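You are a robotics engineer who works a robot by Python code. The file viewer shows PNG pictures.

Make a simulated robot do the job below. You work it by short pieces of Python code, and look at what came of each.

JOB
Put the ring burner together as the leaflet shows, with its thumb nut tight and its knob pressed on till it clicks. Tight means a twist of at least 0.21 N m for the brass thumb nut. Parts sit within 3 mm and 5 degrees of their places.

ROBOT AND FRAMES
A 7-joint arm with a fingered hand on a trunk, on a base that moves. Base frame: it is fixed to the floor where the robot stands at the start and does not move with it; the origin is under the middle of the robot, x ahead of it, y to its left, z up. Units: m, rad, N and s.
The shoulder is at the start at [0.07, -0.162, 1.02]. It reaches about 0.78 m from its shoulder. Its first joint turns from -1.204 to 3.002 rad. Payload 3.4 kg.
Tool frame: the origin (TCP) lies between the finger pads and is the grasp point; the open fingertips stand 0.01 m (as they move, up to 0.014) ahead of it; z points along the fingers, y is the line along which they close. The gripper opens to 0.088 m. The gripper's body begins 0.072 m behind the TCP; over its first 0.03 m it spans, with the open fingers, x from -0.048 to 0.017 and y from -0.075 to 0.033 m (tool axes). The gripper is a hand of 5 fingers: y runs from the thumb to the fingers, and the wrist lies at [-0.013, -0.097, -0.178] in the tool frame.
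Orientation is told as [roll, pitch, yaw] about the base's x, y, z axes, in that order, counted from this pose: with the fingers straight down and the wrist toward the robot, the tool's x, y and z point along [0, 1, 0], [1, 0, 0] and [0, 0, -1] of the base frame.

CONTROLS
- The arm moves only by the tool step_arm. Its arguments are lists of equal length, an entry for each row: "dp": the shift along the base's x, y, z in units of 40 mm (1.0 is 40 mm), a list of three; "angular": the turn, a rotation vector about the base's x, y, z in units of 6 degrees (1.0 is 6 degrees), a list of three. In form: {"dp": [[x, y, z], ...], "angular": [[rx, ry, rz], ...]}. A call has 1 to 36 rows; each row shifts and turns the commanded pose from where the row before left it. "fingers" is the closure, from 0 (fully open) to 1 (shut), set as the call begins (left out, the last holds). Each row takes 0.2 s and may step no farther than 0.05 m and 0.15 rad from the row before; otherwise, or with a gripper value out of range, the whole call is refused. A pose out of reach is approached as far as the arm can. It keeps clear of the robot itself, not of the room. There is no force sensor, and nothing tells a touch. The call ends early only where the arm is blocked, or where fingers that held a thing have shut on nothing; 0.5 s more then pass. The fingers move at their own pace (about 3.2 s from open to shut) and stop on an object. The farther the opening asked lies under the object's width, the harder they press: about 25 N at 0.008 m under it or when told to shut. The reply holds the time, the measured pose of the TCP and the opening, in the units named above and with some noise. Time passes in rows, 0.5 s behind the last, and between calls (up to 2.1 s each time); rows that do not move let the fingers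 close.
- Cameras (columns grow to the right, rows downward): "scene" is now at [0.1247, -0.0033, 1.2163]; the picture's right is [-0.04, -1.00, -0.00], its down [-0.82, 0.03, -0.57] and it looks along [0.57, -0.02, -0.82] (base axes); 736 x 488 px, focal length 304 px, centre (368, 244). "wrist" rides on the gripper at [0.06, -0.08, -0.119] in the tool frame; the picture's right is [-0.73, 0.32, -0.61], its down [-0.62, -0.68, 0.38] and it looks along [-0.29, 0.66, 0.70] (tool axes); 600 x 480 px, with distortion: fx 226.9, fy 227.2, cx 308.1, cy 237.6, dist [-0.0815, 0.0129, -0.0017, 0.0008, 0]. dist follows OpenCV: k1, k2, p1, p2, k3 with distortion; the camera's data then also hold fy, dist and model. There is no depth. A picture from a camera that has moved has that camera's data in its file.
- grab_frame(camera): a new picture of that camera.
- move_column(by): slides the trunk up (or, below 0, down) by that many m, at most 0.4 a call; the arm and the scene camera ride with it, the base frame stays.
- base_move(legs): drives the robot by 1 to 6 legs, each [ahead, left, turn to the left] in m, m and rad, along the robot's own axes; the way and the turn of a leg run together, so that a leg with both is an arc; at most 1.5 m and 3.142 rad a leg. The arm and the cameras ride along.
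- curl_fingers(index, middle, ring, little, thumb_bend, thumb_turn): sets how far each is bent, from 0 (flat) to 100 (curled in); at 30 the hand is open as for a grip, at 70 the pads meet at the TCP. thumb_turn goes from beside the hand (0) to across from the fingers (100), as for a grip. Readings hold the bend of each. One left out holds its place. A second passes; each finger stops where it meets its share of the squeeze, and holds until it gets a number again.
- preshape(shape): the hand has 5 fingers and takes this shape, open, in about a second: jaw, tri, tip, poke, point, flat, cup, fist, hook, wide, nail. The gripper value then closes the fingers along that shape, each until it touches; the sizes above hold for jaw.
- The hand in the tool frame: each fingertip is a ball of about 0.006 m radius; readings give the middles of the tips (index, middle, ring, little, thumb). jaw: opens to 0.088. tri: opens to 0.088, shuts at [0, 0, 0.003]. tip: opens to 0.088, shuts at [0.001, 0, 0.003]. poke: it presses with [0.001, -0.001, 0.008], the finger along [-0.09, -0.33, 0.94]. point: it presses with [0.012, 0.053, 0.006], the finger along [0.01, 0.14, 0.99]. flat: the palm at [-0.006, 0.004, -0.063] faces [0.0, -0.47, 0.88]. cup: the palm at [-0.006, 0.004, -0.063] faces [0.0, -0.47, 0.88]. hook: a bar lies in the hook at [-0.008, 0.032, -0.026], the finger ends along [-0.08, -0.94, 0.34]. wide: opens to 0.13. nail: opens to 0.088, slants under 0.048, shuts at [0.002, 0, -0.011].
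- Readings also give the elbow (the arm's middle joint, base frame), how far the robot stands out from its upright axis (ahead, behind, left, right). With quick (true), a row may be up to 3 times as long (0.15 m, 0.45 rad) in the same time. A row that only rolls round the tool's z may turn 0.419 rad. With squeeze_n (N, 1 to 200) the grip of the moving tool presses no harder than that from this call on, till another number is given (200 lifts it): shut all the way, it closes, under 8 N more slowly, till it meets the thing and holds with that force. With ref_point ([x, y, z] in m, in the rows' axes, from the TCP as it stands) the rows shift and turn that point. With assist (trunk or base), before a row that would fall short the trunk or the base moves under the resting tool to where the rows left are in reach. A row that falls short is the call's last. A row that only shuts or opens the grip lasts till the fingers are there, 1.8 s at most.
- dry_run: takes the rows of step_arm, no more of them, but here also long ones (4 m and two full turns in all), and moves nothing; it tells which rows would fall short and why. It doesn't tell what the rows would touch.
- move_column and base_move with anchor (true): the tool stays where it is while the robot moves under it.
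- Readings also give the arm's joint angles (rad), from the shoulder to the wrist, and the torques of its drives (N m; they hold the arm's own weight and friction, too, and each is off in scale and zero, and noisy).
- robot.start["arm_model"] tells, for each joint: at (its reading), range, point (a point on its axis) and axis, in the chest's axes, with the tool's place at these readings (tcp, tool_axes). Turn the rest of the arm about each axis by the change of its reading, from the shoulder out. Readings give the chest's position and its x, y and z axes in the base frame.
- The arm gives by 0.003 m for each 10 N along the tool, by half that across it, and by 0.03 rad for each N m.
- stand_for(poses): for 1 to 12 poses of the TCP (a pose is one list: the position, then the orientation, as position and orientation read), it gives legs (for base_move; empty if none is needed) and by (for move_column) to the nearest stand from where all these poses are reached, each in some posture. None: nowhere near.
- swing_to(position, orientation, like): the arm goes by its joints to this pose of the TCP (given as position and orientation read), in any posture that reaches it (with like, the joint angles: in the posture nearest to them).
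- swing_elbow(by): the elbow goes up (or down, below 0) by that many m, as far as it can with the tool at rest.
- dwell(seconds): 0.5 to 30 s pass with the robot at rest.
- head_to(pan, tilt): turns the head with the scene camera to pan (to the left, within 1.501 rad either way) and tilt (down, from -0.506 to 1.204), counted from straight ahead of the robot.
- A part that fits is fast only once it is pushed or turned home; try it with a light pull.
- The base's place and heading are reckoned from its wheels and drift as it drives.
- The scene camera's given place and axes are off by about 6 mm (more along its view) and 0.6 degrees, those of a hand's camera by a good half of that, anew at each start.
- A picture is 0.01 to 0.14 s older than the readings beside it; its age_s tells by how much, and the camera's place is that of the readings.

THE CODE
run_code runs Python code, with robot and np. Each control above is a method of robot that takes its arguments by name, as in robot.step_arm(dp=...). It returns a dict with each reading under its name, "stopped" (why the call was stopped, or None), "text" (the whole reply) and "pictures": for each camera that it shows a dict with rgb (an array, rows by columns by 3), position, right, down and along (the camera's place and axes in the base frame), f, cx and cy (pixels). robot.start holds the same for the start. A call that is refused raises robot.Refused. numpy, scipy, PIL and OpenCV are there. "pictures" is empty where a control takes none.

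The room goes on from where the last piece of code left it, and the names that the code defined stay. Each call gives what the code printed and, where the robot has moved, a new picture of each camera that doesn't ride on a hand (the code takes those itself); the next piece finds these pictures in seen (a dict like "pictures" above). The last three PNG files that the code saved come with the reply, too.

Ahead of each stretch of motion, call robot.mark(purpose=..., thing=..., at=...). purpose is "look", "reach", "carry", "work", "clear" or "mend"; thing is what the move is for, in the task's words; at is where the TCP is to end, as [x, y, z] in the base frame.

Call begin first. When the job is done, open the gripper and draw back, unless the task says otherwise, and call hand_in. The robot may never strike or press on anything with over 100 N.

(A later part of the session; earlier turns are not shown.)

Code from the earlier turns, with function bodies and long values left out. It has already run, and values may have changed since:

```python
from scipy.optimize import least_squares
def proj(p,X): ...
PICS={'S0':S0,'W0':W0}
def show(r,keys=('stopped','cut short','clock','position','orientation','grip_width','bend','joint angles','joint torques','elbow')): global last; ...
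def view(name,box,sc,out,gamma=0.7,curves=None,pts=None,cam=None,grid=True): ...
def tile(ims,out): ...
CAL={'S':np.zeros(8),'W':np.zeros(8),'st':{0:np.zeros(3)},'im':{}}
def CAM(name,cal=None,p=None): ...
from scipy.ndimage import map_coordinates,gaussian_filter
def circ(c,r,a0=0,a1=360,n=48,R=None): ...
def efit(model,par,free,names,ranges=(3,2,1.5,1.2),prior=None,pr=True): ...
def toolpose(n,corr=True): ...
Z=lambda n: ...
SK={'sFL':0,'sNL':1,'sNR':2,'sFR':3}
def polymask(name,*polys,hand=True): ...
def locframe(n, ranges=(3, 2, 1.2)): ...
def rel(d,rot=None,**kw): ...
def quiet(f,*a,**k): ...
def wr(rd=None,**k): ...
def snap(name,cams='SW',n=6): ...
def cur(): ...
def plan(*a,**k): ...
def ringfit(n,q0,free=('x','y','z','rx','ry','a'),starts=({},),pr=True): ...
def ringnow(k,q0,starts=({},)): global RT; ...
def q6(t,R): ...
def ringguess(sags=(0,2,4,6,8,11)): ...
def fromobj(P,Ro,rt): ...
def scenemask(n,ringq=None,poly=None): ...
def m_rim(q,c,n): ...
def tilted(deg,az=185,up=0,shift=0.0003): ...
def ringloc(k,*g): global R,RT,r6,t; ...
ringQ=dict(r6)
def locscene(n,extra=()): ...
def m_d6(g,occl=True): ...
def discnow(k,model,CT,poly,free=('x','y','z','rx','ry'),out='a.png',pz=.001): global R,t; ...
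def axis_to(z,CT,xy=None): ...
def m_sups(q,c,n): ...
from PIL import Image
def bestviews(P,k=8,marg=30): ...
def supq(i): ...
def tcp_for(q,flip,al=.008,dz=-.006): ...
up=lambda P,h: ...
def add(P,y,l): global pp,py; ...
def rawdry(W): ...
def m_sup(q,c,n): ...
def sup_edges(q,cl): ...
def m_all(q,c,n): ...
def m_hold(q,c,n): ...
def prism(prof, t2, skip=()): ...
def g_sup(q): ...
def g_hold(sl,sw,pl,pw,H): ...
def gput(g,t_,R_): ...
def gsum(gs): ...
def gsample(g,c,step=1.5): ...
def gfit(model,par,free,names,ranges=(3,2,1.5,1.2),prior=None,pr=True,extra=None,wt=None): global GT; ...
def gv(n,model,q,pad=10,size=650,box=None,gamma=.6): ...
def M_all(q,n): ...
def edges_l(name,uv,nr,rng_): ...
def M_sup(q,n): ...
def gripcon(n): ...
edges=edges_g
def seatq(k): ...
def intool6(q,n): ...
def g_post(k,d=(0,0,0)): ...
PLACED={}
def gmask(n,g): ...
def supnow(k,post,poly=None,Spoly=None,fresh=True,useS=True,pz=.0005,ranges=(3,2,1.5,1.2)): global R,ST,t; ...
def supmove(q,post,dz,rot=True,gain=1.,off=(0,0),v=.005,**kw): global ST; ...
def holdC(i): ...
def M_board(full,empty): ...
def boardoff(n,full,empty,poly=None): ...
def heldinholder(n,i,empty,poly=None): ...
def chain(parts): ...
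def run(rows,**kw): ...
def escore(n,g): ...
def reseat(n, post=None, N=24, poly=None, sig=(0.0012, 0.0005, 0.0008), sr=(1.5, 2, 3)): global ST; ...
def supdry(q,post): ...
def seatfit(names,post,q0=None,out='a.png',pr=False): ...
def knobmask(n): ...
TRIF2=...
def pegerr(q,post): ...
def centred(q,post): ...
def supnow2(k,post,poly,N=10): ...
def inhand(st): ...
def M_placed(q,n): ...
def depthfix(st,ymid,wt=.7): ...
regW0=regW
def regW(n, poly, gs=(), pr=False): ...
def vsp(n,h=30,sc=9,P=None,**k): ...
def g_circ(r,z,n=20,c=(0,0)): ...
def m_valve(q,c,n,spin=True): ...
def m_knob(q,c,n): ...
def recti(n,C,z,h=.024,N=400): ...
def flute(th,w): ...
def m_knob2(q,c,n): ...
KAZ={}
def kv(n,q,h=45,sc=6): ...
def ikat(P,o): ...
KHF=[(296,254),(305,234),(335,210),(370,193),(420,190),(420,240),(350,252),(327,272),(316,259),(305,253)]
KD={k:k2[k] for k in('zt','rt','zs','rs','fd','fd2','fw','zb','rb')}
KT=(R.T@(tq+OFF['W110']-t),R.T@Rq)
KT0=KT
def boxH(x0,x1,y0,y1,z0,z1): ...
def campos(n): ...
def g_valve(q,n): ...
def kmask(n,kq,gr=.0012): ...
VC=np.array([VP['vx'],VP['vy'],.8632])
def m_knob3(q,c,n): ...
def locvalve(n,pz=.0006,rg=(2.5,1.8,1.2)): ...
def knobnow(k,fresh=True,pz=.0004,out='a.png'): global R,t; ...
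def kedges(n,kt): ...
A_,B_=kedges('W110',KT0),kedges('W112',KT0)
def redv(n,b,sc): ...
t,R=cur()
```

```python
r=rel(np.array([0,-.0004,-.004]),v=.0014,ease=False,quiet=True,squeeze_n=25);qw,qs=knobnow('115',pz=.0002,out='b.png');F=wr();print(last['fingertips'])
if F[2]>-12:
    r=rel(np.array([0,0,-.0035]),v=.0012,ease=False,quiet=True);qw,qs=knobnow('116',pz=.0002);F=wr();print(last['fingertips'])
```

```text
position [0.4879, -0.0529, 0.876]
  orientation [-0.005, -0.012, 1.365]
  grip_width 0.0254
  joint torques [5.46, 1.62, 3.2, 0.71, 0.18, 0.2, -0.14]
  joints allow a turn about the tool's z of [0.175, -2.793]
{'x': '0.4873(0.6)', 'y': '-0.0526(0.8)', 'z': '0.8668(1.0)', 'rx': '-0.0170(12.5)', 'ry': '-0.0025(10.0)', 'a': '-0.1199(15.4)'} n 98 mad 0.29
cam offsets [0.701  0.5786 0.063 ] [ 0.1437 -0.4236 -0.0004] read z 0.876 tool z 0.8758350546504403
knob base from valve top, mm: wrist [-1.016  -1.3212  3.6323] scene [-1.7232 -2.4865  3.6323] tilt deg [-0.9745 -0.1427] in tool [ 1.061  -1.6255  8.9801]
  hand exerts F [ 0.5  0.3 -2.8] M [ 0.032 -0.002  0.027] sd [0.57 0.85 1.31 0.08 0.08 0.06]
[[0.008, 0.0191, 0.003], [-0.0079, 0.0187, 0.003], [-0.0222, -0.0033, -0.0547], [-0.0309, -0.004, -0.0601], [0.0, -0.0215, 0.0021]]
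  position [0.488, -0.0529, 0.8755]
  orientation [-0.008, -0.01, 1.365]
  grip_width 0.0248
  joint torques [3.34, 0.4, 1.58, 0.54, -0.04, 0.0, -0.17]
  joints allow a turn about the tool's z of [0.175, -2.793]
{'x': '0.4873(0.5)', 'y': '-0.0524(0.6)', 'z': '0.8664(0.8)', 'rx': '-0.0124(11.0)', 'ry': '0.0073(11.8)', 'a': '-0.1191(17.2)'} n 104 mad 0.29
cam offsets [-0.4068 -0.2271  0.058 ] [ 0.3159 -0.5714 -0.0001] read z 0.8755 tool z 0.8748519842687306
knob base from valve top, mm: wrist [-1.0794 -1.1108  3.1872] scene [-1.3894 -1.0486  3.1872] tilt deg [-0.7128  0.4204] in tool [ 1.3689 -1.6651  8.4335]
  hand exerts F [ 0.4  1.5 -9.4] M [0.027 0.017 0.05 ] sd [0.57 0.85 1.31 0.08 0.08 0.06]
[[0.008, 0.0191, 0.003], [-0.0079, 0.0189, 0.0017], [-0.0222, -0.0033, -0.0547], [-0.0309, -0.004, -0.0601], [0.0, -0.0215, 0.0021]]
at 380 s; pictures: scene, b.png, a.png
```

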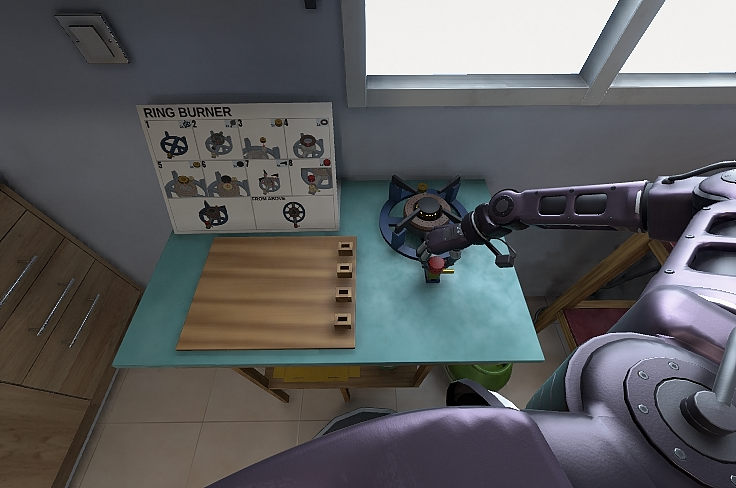

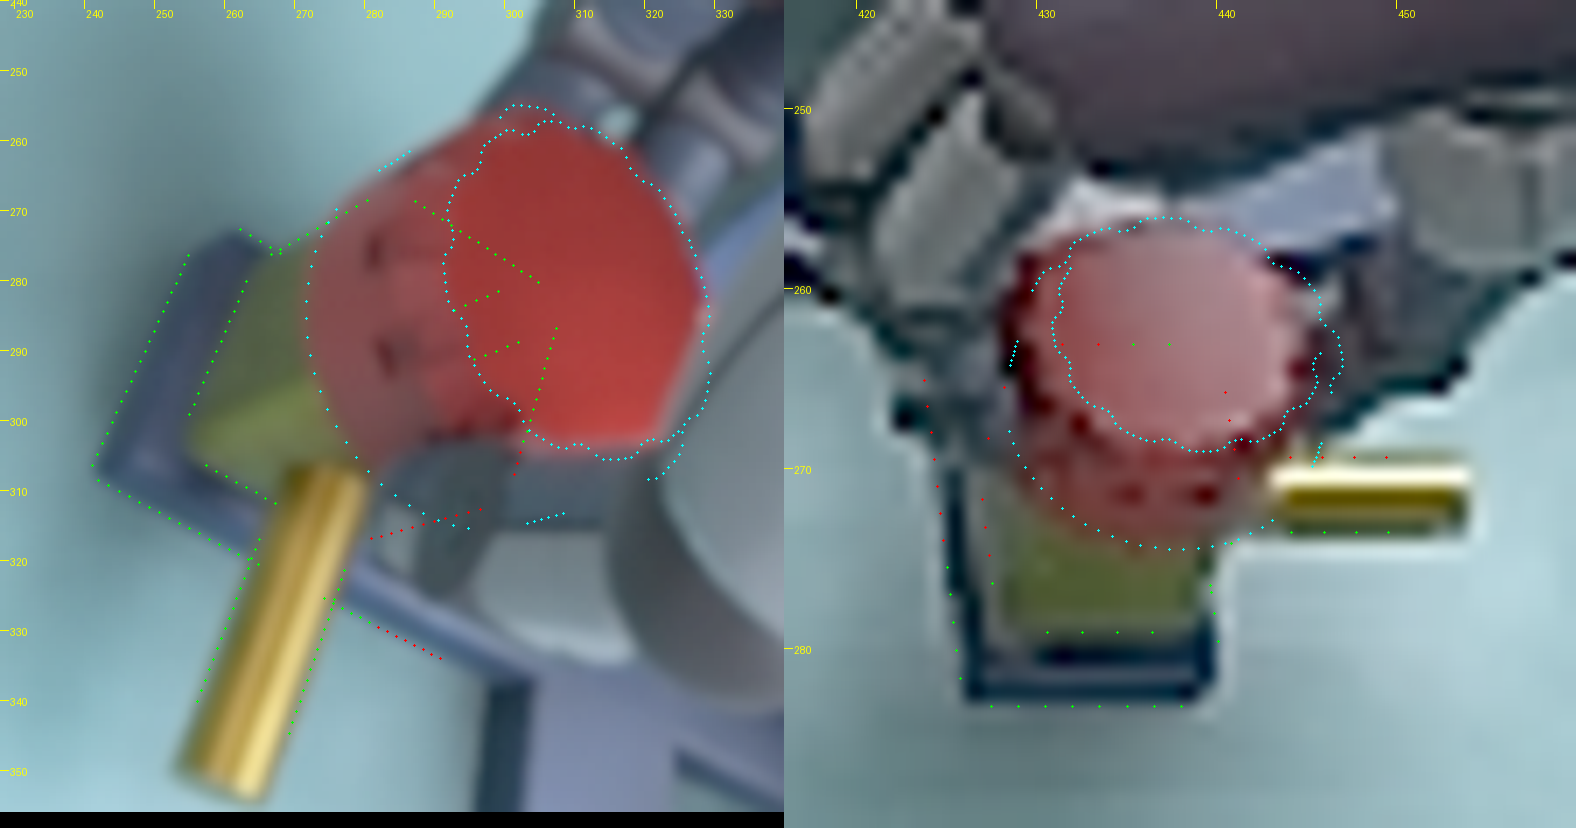

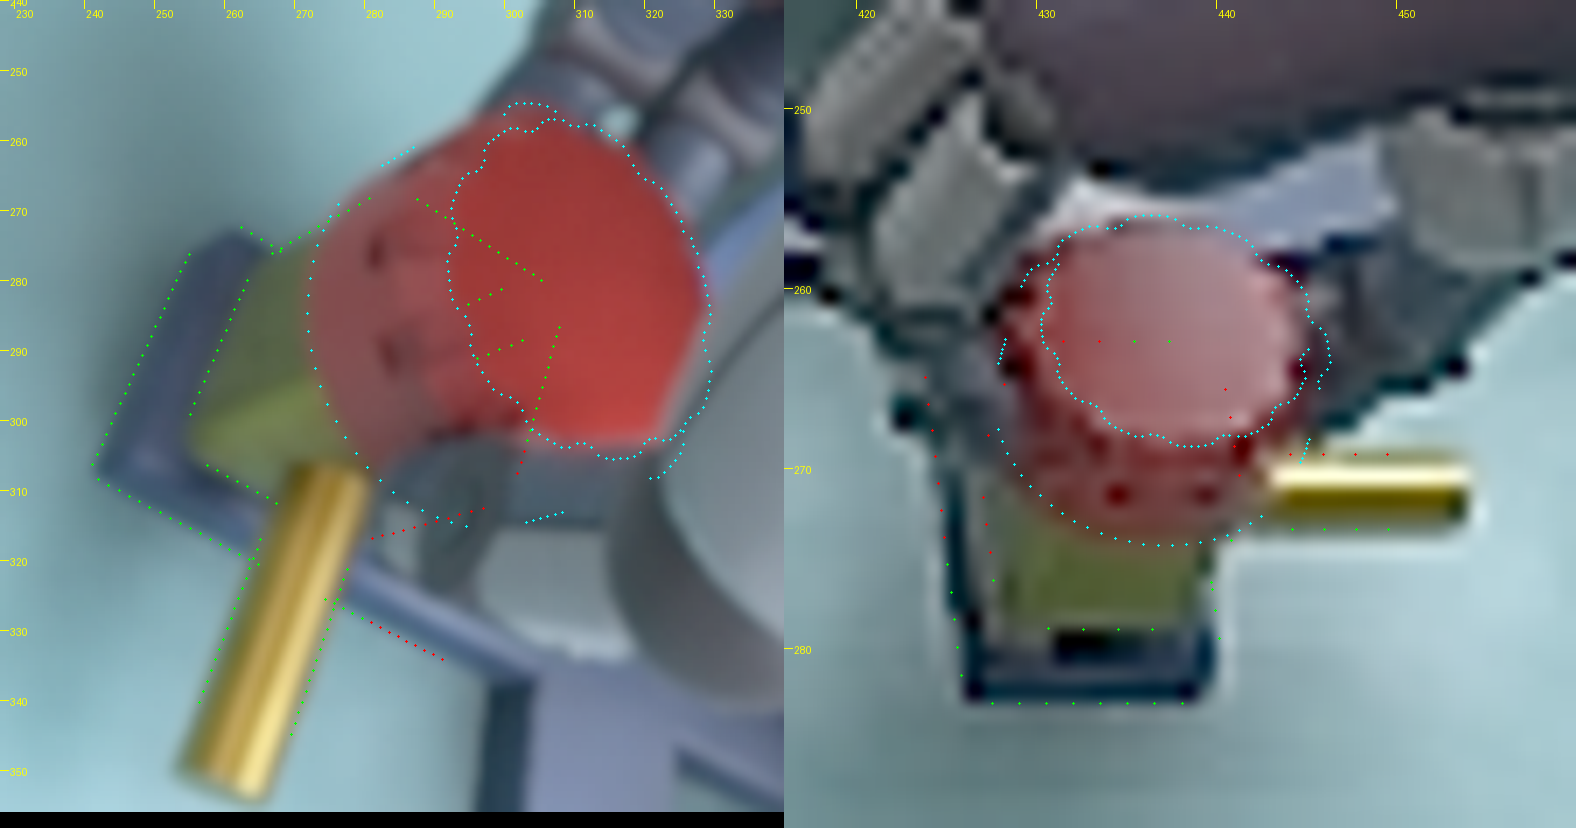

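```python
KH=[(277,316),(280,303),(291,298),(300,300.5),(317,300),(322,288),(332,270),(350,252),(370,243),(420,240),(420,310),(372,326),(340,346),(305,341),(282,330)]
def knobh(k,fresh=True,pr=True):
    if fresh:snap(k)
    n='W'+k;kq=dict(KD,x=VC[0],y=VC[1],z=VC[2]+.0012,rx=0,ry=0,a=-.118)
    polymask(n,KH,KHF,hand=False);CAL['im'].pop(n,None);t,R=toolpose(n,False);kmask(n,dict(KD,**q6(t+R@KT[0],R@KT[1])),.002);locvalve(n);polymask(n,KH,hand=False)
    q=efit(m_knob3,kq,['z','a'],[n],ranges=(3,2,1.5,1.2),pr=False);t,R=toolpose(n);F=quiet(wr,PICS[n]['rd'])
    print(k,'knob base mm %.2f'%(1e3*(q['z']-VC[2])),'yaw %.1f'%np.degrees(q['a']),'tool z %.4f read %.4f'%(t[2],PICS[n]['rd']['position'][2]),'F',F[:3].round(1),'open',PICS[n]['rd']['grip_width']);return q,F
for k in('115','116'):knobh(k,False)
for k in('117','118'):
    r=quiet(rel,np.array([0,0,-.0035]),v=.0018,ease=False,quiet=True);q,F=knobh(k)
    if r['stopped'] or F[2]<-22:print(r['stopped']);break
tile([view('W'+kk,(236,245,340,340),7,None,curves=m_knob3(q,CAM('W'+k),'W'+k) if kk==k else None) for kk in('116',k)],'a.png')
```

```text
115 knob base mm 1.84 yaw -6.7 tool z 0.8758 read 0.8760 F [ 0.5  0.3 -2.8] open 0.0254
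116 knob base mm 1.58 yaw -6.1 tool z 0.8748 read 0.8755 F [ 0.4  1.5 -9.4] open 0.0248
117 knob base mm 1.81 yaw -6.3 tool z 0.8746 read 0.8758 F [  0.2   2.1 -16.1] open 0.0247
118 knob base mm 2.04 yaw -7.0 tool z 0.8749 read 0.8750 F [ -0.9   0.3 -20.5] open 0.0251
at 381 s; pictures: scene, a.png
```

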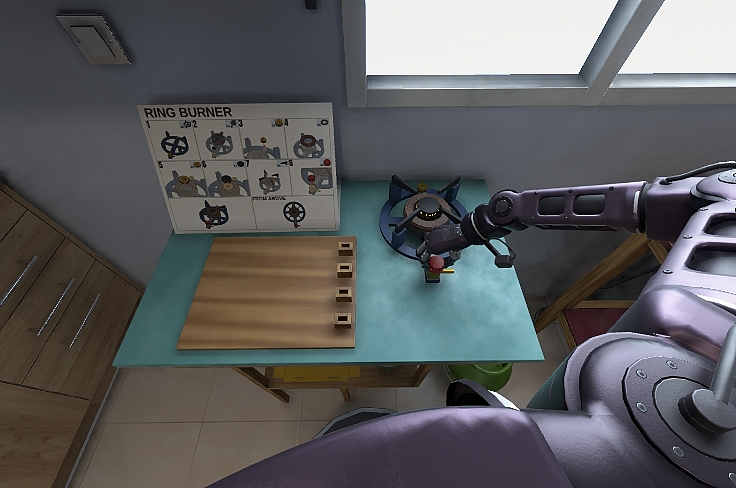

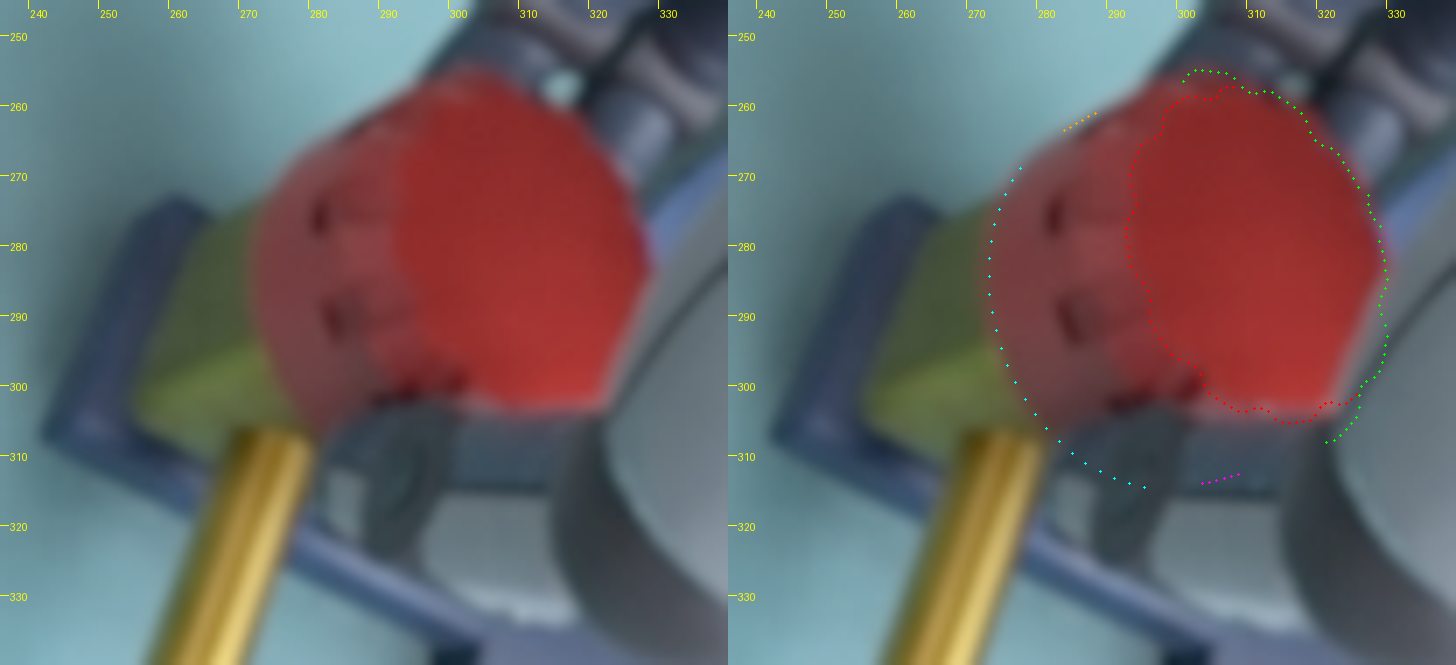

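```python
r=quiet(rel,np.array([0,0,-.004]),v=.002,ease=False,quiet=True);q,F=knobh('119');print(r['stopped'],last['chest position'],last['fingertips'])
back_=-F[2]/1.85e3;print('spring-back',back_)
r=quiet(rel,np.array([0,0,min(back_,.0145)]),v=.004,ease=False,quiet=True);q,F=knobh('120')
tile([view('W'+kk,(236,245,340,340),6,None) for kk in('118','119','120')],'a.png')
```

```text
119 knob base mm 1.73 yaw -7.0 tool z 0.8720 read 0.8721 F [  0.1  -0.  -24.5] open 0.026
None [0.0426, 0.1297, 1.2503] [[0.008, 0.0191, 0.003], [-0.0079, 0.0179, 0.0009], [-0.0222, -0.0033, -0.0547], [-0.0309, -0.004, -0.0601], [-0.001, -0.0216, 0.001]]
spring-back 0.013262250557150362
120 knob base mm 1.74 yaw -5.8 tool z 0.8731 read 0.8731 F [-1.1 -1.1 -1.3] open 0.0246
at 383 s; pictures: scene, a.png
```

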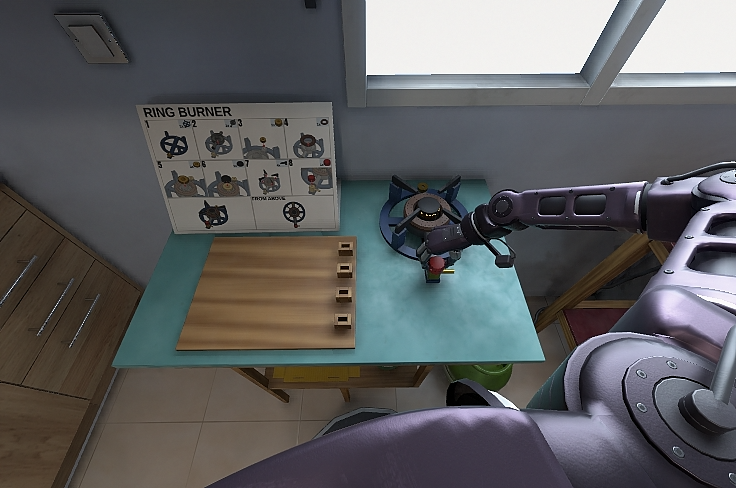

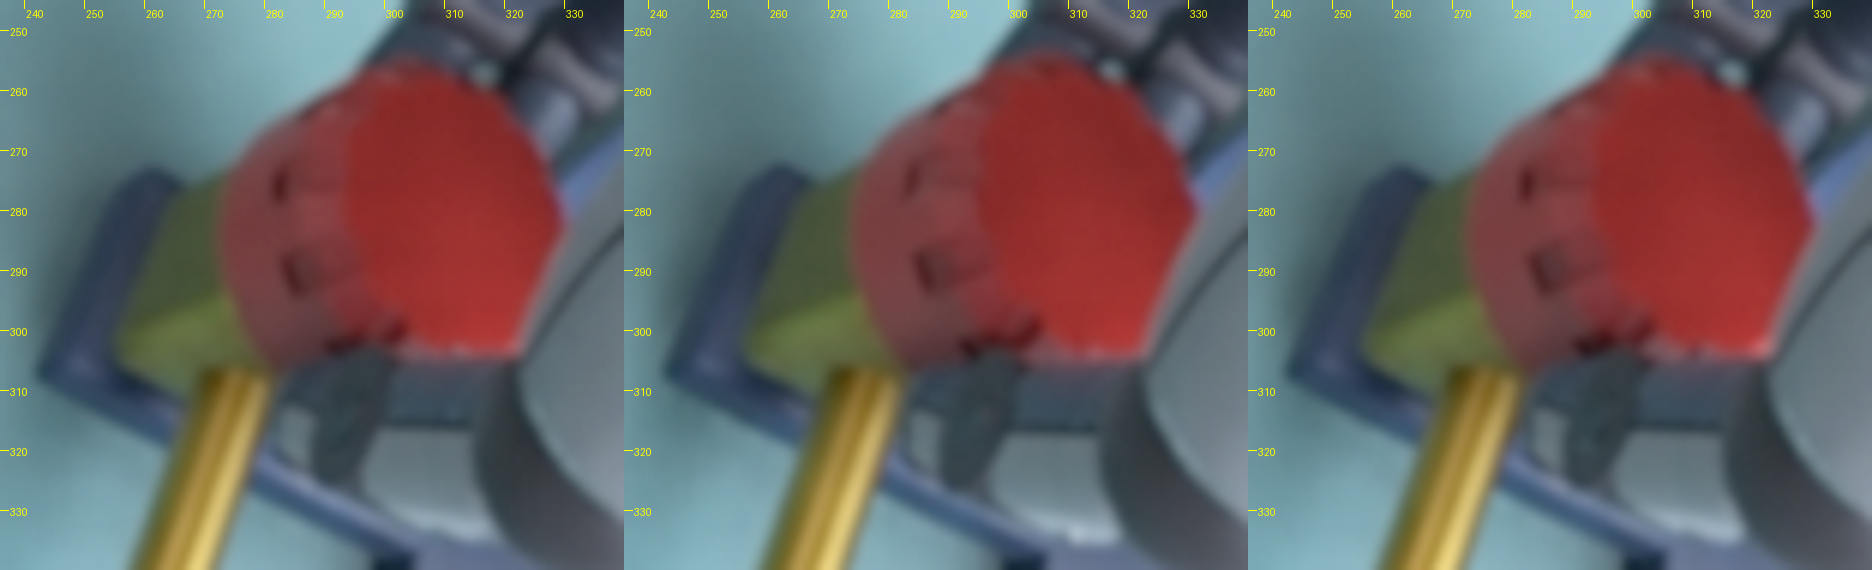

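```python
r=quiet(rel,np.array([0,0,.0032]),v=.0016,ease=False,quiet=True);q,F=knobh('121')
tile([view('W'+kk,(236,245,340,340),7,None) for kk in('120','121')],'a.png');print(last['joint torques'],PICS['W120']['rd']['joint torques'],last['chest position'])
```

```text
121 knob base mm 2.03 yaw -6.0 tool z 0.8754 read 0.8756 F [-0.7  0.   5.2] open 0.0238
[7.5, 2.02, 5.01, 1.61, 0.62, 0.15, -0.03] [6.12, 2.19, 2.84, 1.1, 0.03, -0.1, -0.08] [0.0468, 0.1285, 1.2488]
at 384 s; pictures: scene, a.png
```

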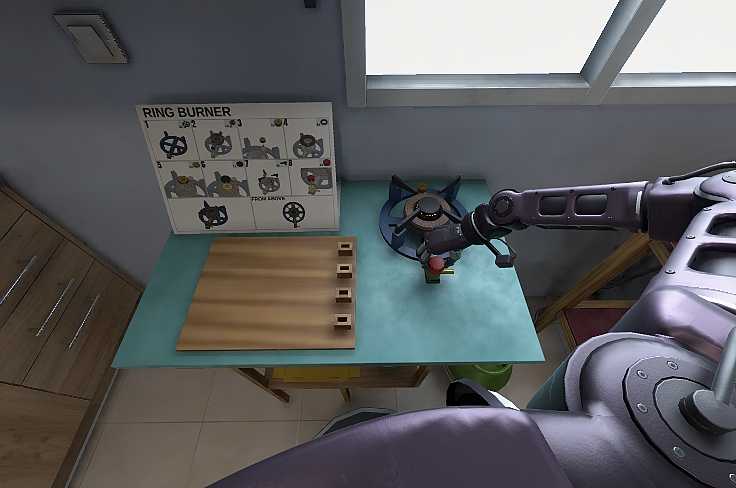

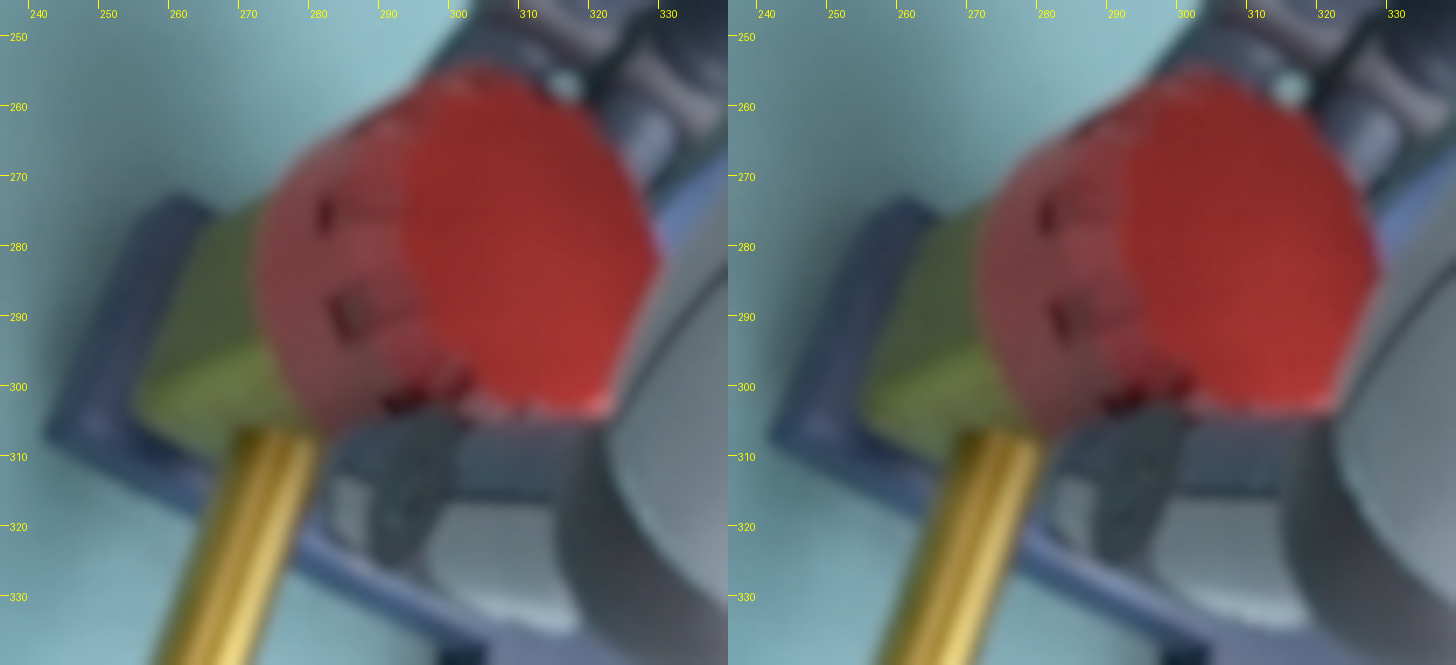

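```python
r=quiet(rel,np.array([0,0,.003]),v=.0006,ease=False,quiet=True,squeeze_n=8);q,F=knobh('122');wr();print(last['fingertips'])
def shift(a,b,box):
    A=PICS[a]['rgb'].astype(float);B=PICS[b]['rgb'].astype(float);vv,uu=np.mgrid[box[1]:box[3],box[0]:box[2]]
    hp=lambda I:gaussian_filter(I,(.7,.7,0))-gaussian_filter(I,(3,3,0));A,B=hp(A),hp(B)
    def f(p):return np.concatenate([(p[2]*map_coordinates(B[...,c],[vv+p[1],uu+p[0]],order=3)-A[vv,uu,c]).ravel() for c in range(3)])
    return least_squares(f,[0,0,1.]).x[:2]
for k in range(115,123):
    a=shift('W120','W%d'%k,(238,270,266,316));b=shift('W120','W%d'%k,(269,266,290,298));c_=shift('W120','W%d'%k,(262,310,280,330));print(k,'bracket',a.round(2),'barb',c_.round(2),'knob',b.round(2),'knob-barb',(b-c_).round(2))
tile([view('W'+kk,(236,245,340,340),7,None) for kk in('121','122')],'a.png')
```

```text
122 knob base mm 1.81 yaw -5.7 tool z 0.8761 read 0.8764 F [ 0.4 -1.   8. ] open 0.0265
  hand exerts F [ 0.4 -1.   8. ] M [ 0.012 -0.01  -0.001] sd [0.57 0.85 1.3  0.08 0.08 0.06]
[[0.0079, 0.0199, 0.0046], [-0.008, 0.019, 0.0041], [-0.0222, -0.0033, -0.0547], [-0.0309, -0.004, -0.0601], [-0.0016, -0.0221, 0.0031]]
115 bracket [-0.55  0.12] barb [-0.99 -0.04] knob [-1.09  0.55] knob-barb [-0.1  0.6]
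116 bracket [-0.48  0.05] barb [-0.77 -0.02] knob [-0.76  0.37] knob-barb [0.01 0.39]
117 bracket [-0.35  0.11] barb [-0.47  0.1 ] knob [-0.38  0.22] knob-barb [0.09 0.13]
118 bracket [-0.24  0.19] barb [-0.16  0.41] knob [-0.   0.3] knob-barb [ 0.15 -0.12]
119 bracket [ 0.48 -0.02] barb [0.95 0.41] knob [ 1.28 -0.42] knob-barb [ 0.34 -0.83]
120 bracket [0. 0.] barb [0. 0.] knob [0. 0.] knob-barb [0. 0.]
121 bracket [-0.48  0.35] barb [-0.84  0.34] knob [-0.92  0.46] knob-barb [-0.08  0.13]
122 bracket [-1.16  0.15] barb [-1.76  0.07] knob [-2.01  0.46] knob-barb [-0.24  0.4 ]
at 386 s; pictures: scene, a.png
```

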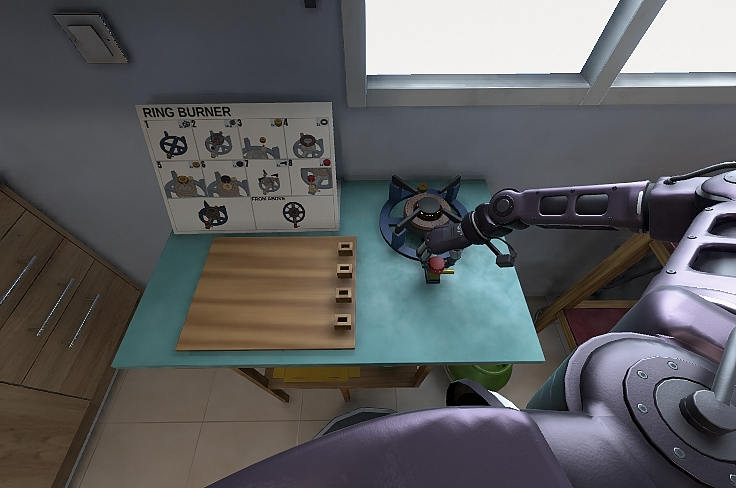

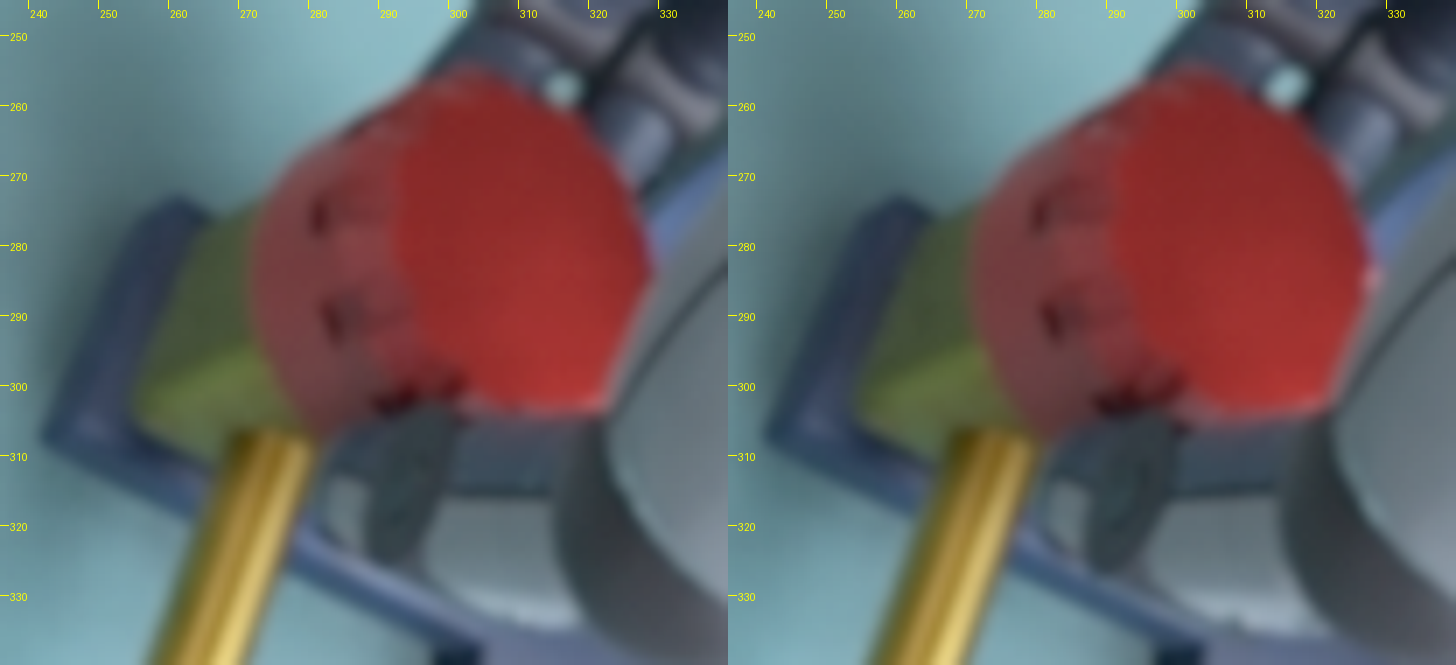

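```python
t,R=cur();END=np.array([.43,-.13,.98]);robot.mark(purpose='clear',thing='knob',at=END.tolist())
r=robot.step_arm(**Z(1),fingers=0.4,squeeze_n=12);show(r,('stopped','grip_width','position'))
q,F=knobh('123')
if r['grip_width']>.045:
    t,R=cur();r=run(chain([([(up(t,.045),R),(END,R)],dict(v=.028,blend=.02))]),fingers=0.1)
snap('124')
def regS(n):
    scenemask(n,ringQ)
    for v in PLACED.values():gmask(n,M_sup(v,n))
    quiet(locframe,n,(2,1.5,1));polymask(n,hand=False)
regS('S124')
tile([gv('S124',M_placed,None,box=(372,165,484,290),size=900),view('S124',(372,165,484,290),7,None)],'a.png');view('W124',(0,0,600,480),2,'b.png')
```

```text
position [0.4889, -0.0532, 0.8795]
  grip_width 0.0527
  joints allow a turn about the tool's z of [0.175, -2.793]
123 knob base mm 1.84 yaw -7.5 tool z 0.8791 read 0.8795 F [ 0.1  0.4 -0.1] open 0.0527
8 every row is in reach
  clock 389.6
  position [0.4282, -0.1318, 0.9801]
  orientation [-0.005, -0.006, 1.364]
  grip_width 0.0789
  bend [34.0, 34.0, 95.0, 96.0, 33.0, 98.0]
  joint angles [1.634, 1.77, -1.953, 2.004, 2.039, -0.934, -1.173]
  joint torques [2.22, -1.27, 3.96, 0.84, 0.49, 0.26, -0.13]
  elbow [0.1842, -0.3174, 1.2349]
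  joints allow a turn about the tool's z of [1.396, -0.873]
at 390 s; pictures: scene, a.png, b.png
```

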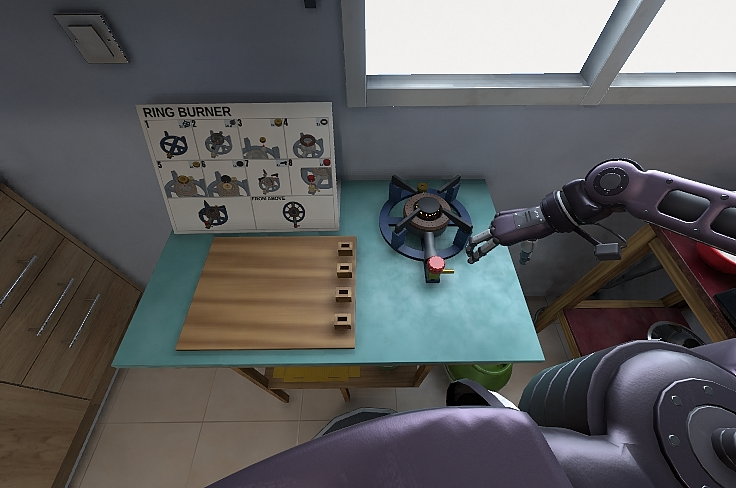

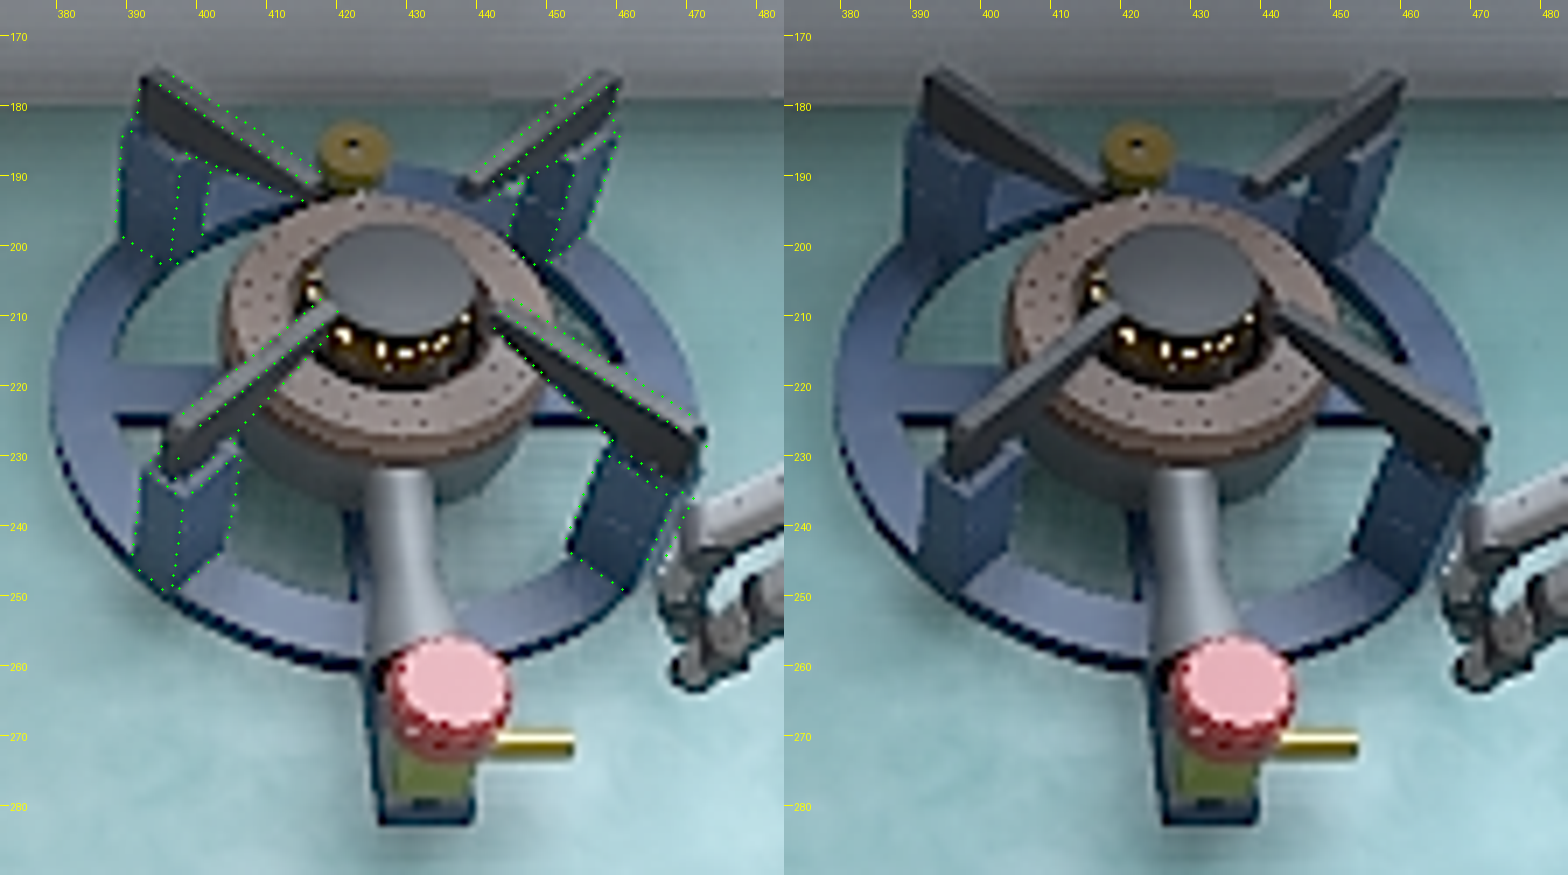

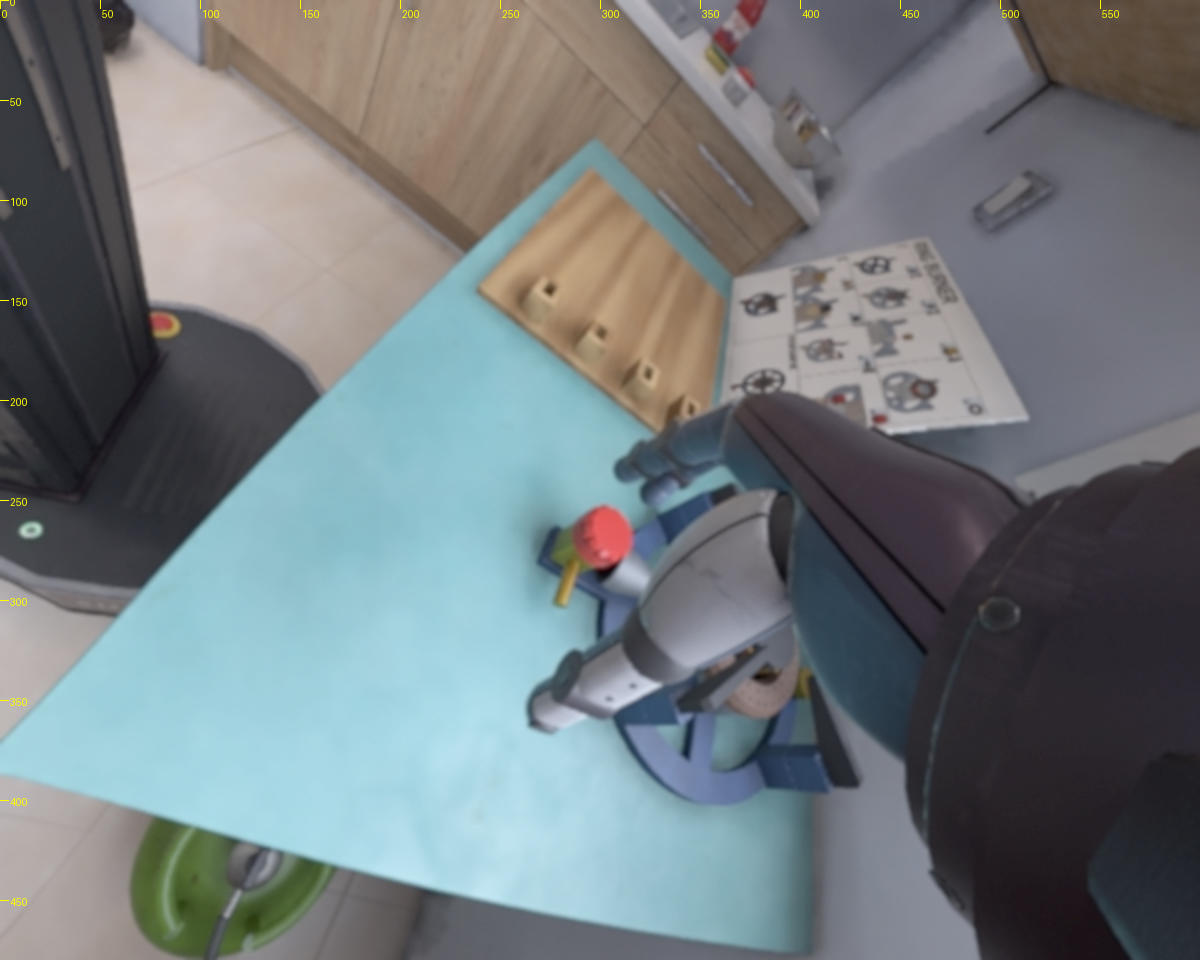

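```python
for n in('W91','W97','W104','W106'):regW0(n,TRIF2)
for n in('W112',):regW0(n,KH)
regW0('W124',[(262,345),(305,318),(325,280),(305,235),(370,190),(420,190),(420,305),(345,338),(305,362),(265,368)])
for k,names in(('sNR',['W80','W97','W104','W112','S124']),('sFR',['W88','W91','W97','W124','S124']),('sNL',['W101','W104','W106','S124']),('sFL',['W108','S124'])):
    seatfit(names,k,out=None)
for k in SK:seatfit(['S124'],k,out=None)
def M2(q,n): return gsum([M_sup(PLACED['sFR'],n),g_post('sFR')])
tile([gv(n,M2,None,size=550) for n in('W91','W97','W124')],'c.png')
regS('S70') if False else locscene('S70')
ims=[]
for n in('S70','S124'):
    ims.append(vsp(n,32,12,P=np.array([.648,-.069,.88]),curves=[circ([.649,-.0687,.891],.0262),circ([.648,-.0688,.8749],.056),circ([.749,-.0798,.862],.0135)]))
tile(ims,'a.png')
A=PICS['S70']['rgb'];B=PICS['S124']['rgb'];tile([Image.fromarray(A),Image.fromarray(B)],'b.png')
for nm,box in(('leaflet',(150,110,330,225)),('board edge',(170,330,350,355)),('table edge',(120,355,480,372)),('switch',(50,8,130,62)),('cap',(420,194,438,206))):print(nm,shift('S70','S124',box).round(2))
```

```text
sNR ['W80', 'W97', 'W104', 'W112', 'S124'] origin mm [-0.5597 -1.0387 -0.1369] rot deg [0.9065 1.8166 0.0233]
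sFR ['W88', 'W91', 'W97', 'W124', 'S124'] origin mm [ 0.1219 -0.0414 -1.0409] rot deg [-0.4567  1.0642 -2.9234]
sNL ['W101', 'W104', 'W106', 'S124'] origin mm [ 0.7443  0.5709 -0.3475] rot deg [-0.9539  2.1981  0.7021]
sFL ['W108', 'S124'] origin mm [-0.9104  0.9676 -1.685 ] rot deg [-1.3432 -0.6128 -2.6298]
sFL ['S124'] origin mm [-0.2695 -0.0211 -0.4492] rot deg [ 0.0316  0.0901 -1.0228]
sNL ['S124'] origin mm [-0.2193  0.041   0.8574] rot deg [-0.045   0.1403 -1.5392]
sNR ['S124'] origin mm [ 0.1227 -0.057  -1.1625] rot deg [0.1022 0.5623 0.8407]
sFR ['S124'] origin mm [-0.3455 -0.0182 -0.1222] rot deg [ 0.0485 -0.0685 -1.6173]
leaflet [1.02 2.36]
board edge [1.71 0.73]
table edge [0.14 0.55]
switch [-0.07  0.3 ]
cap [-0.85  1.81]
at 390 s; pictures: c.png, a.png, b.png
```

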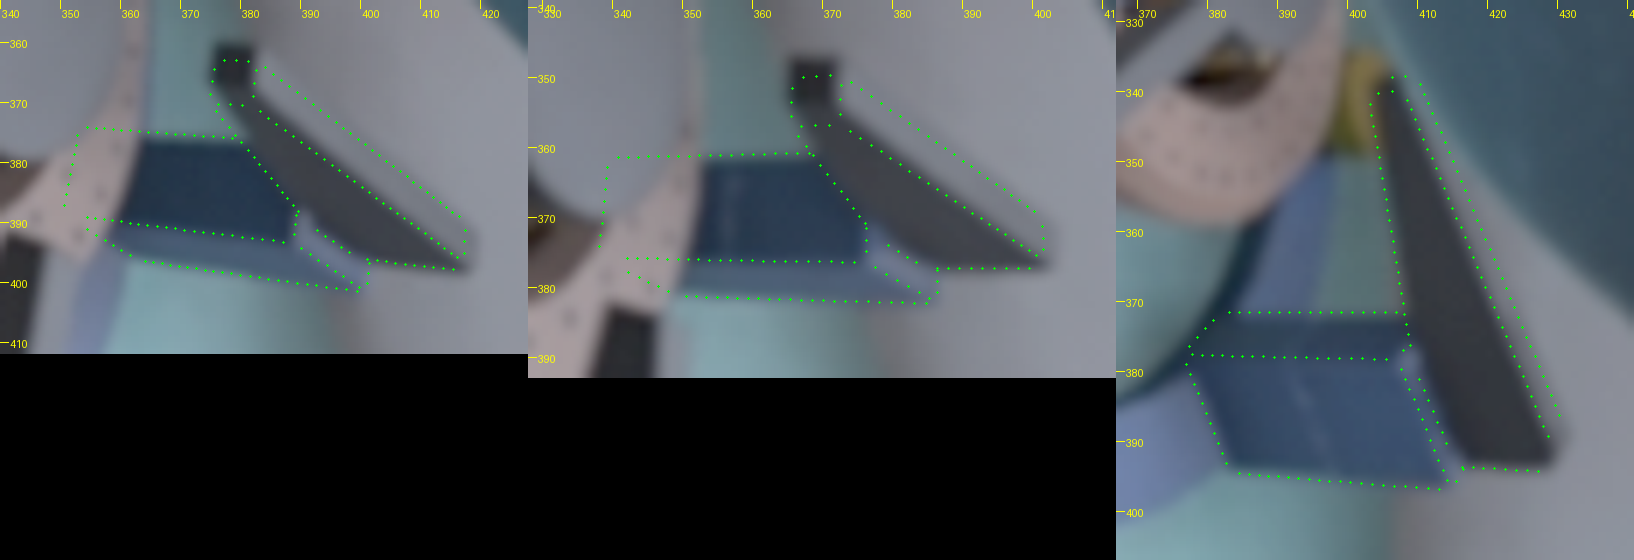

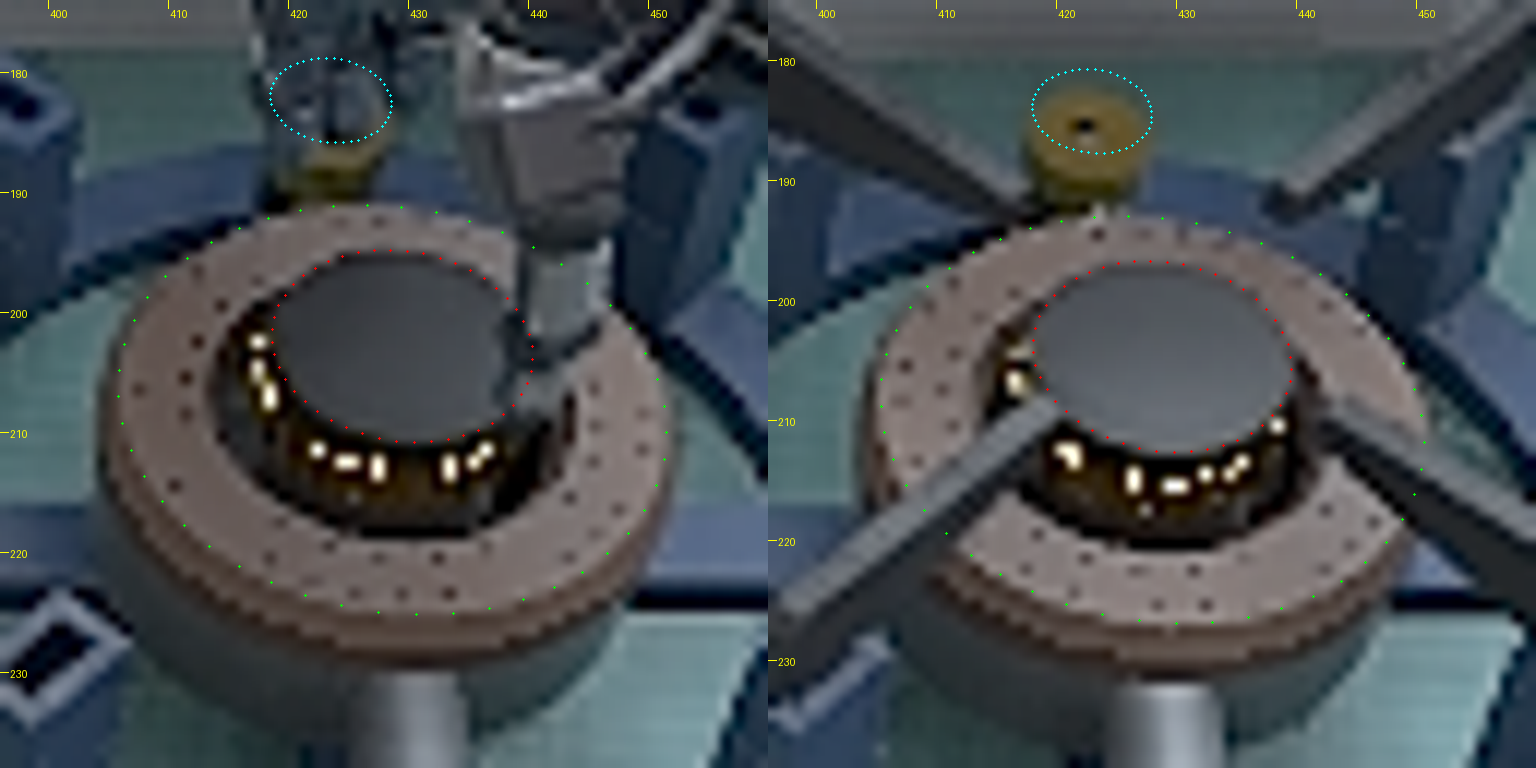

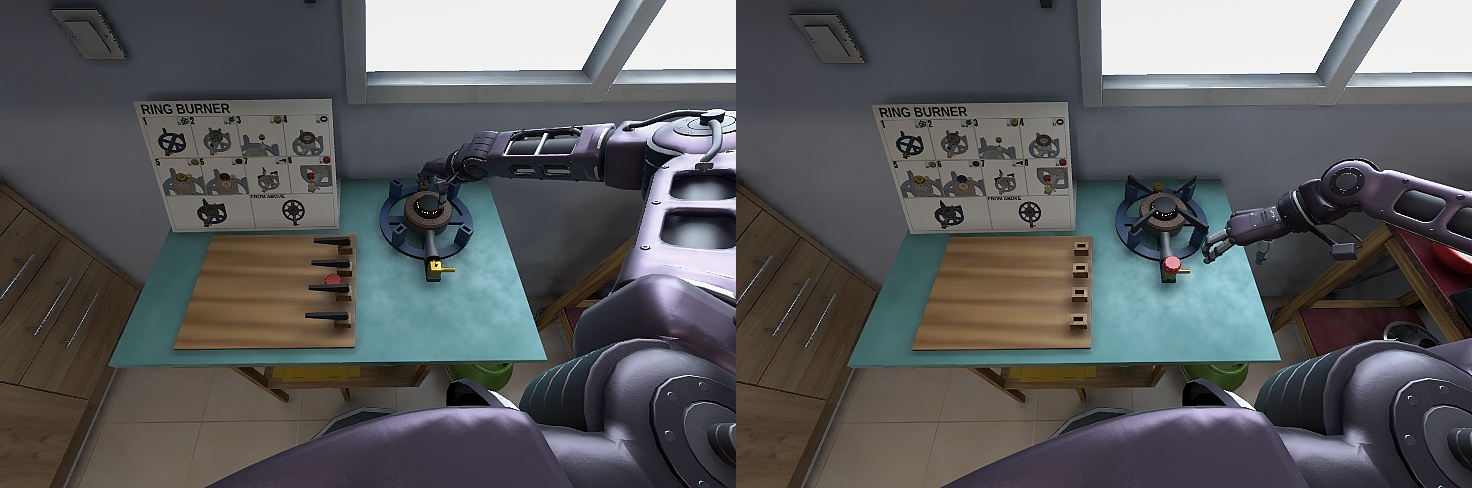

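Request:
hand_in()

```text
Handed in.
```

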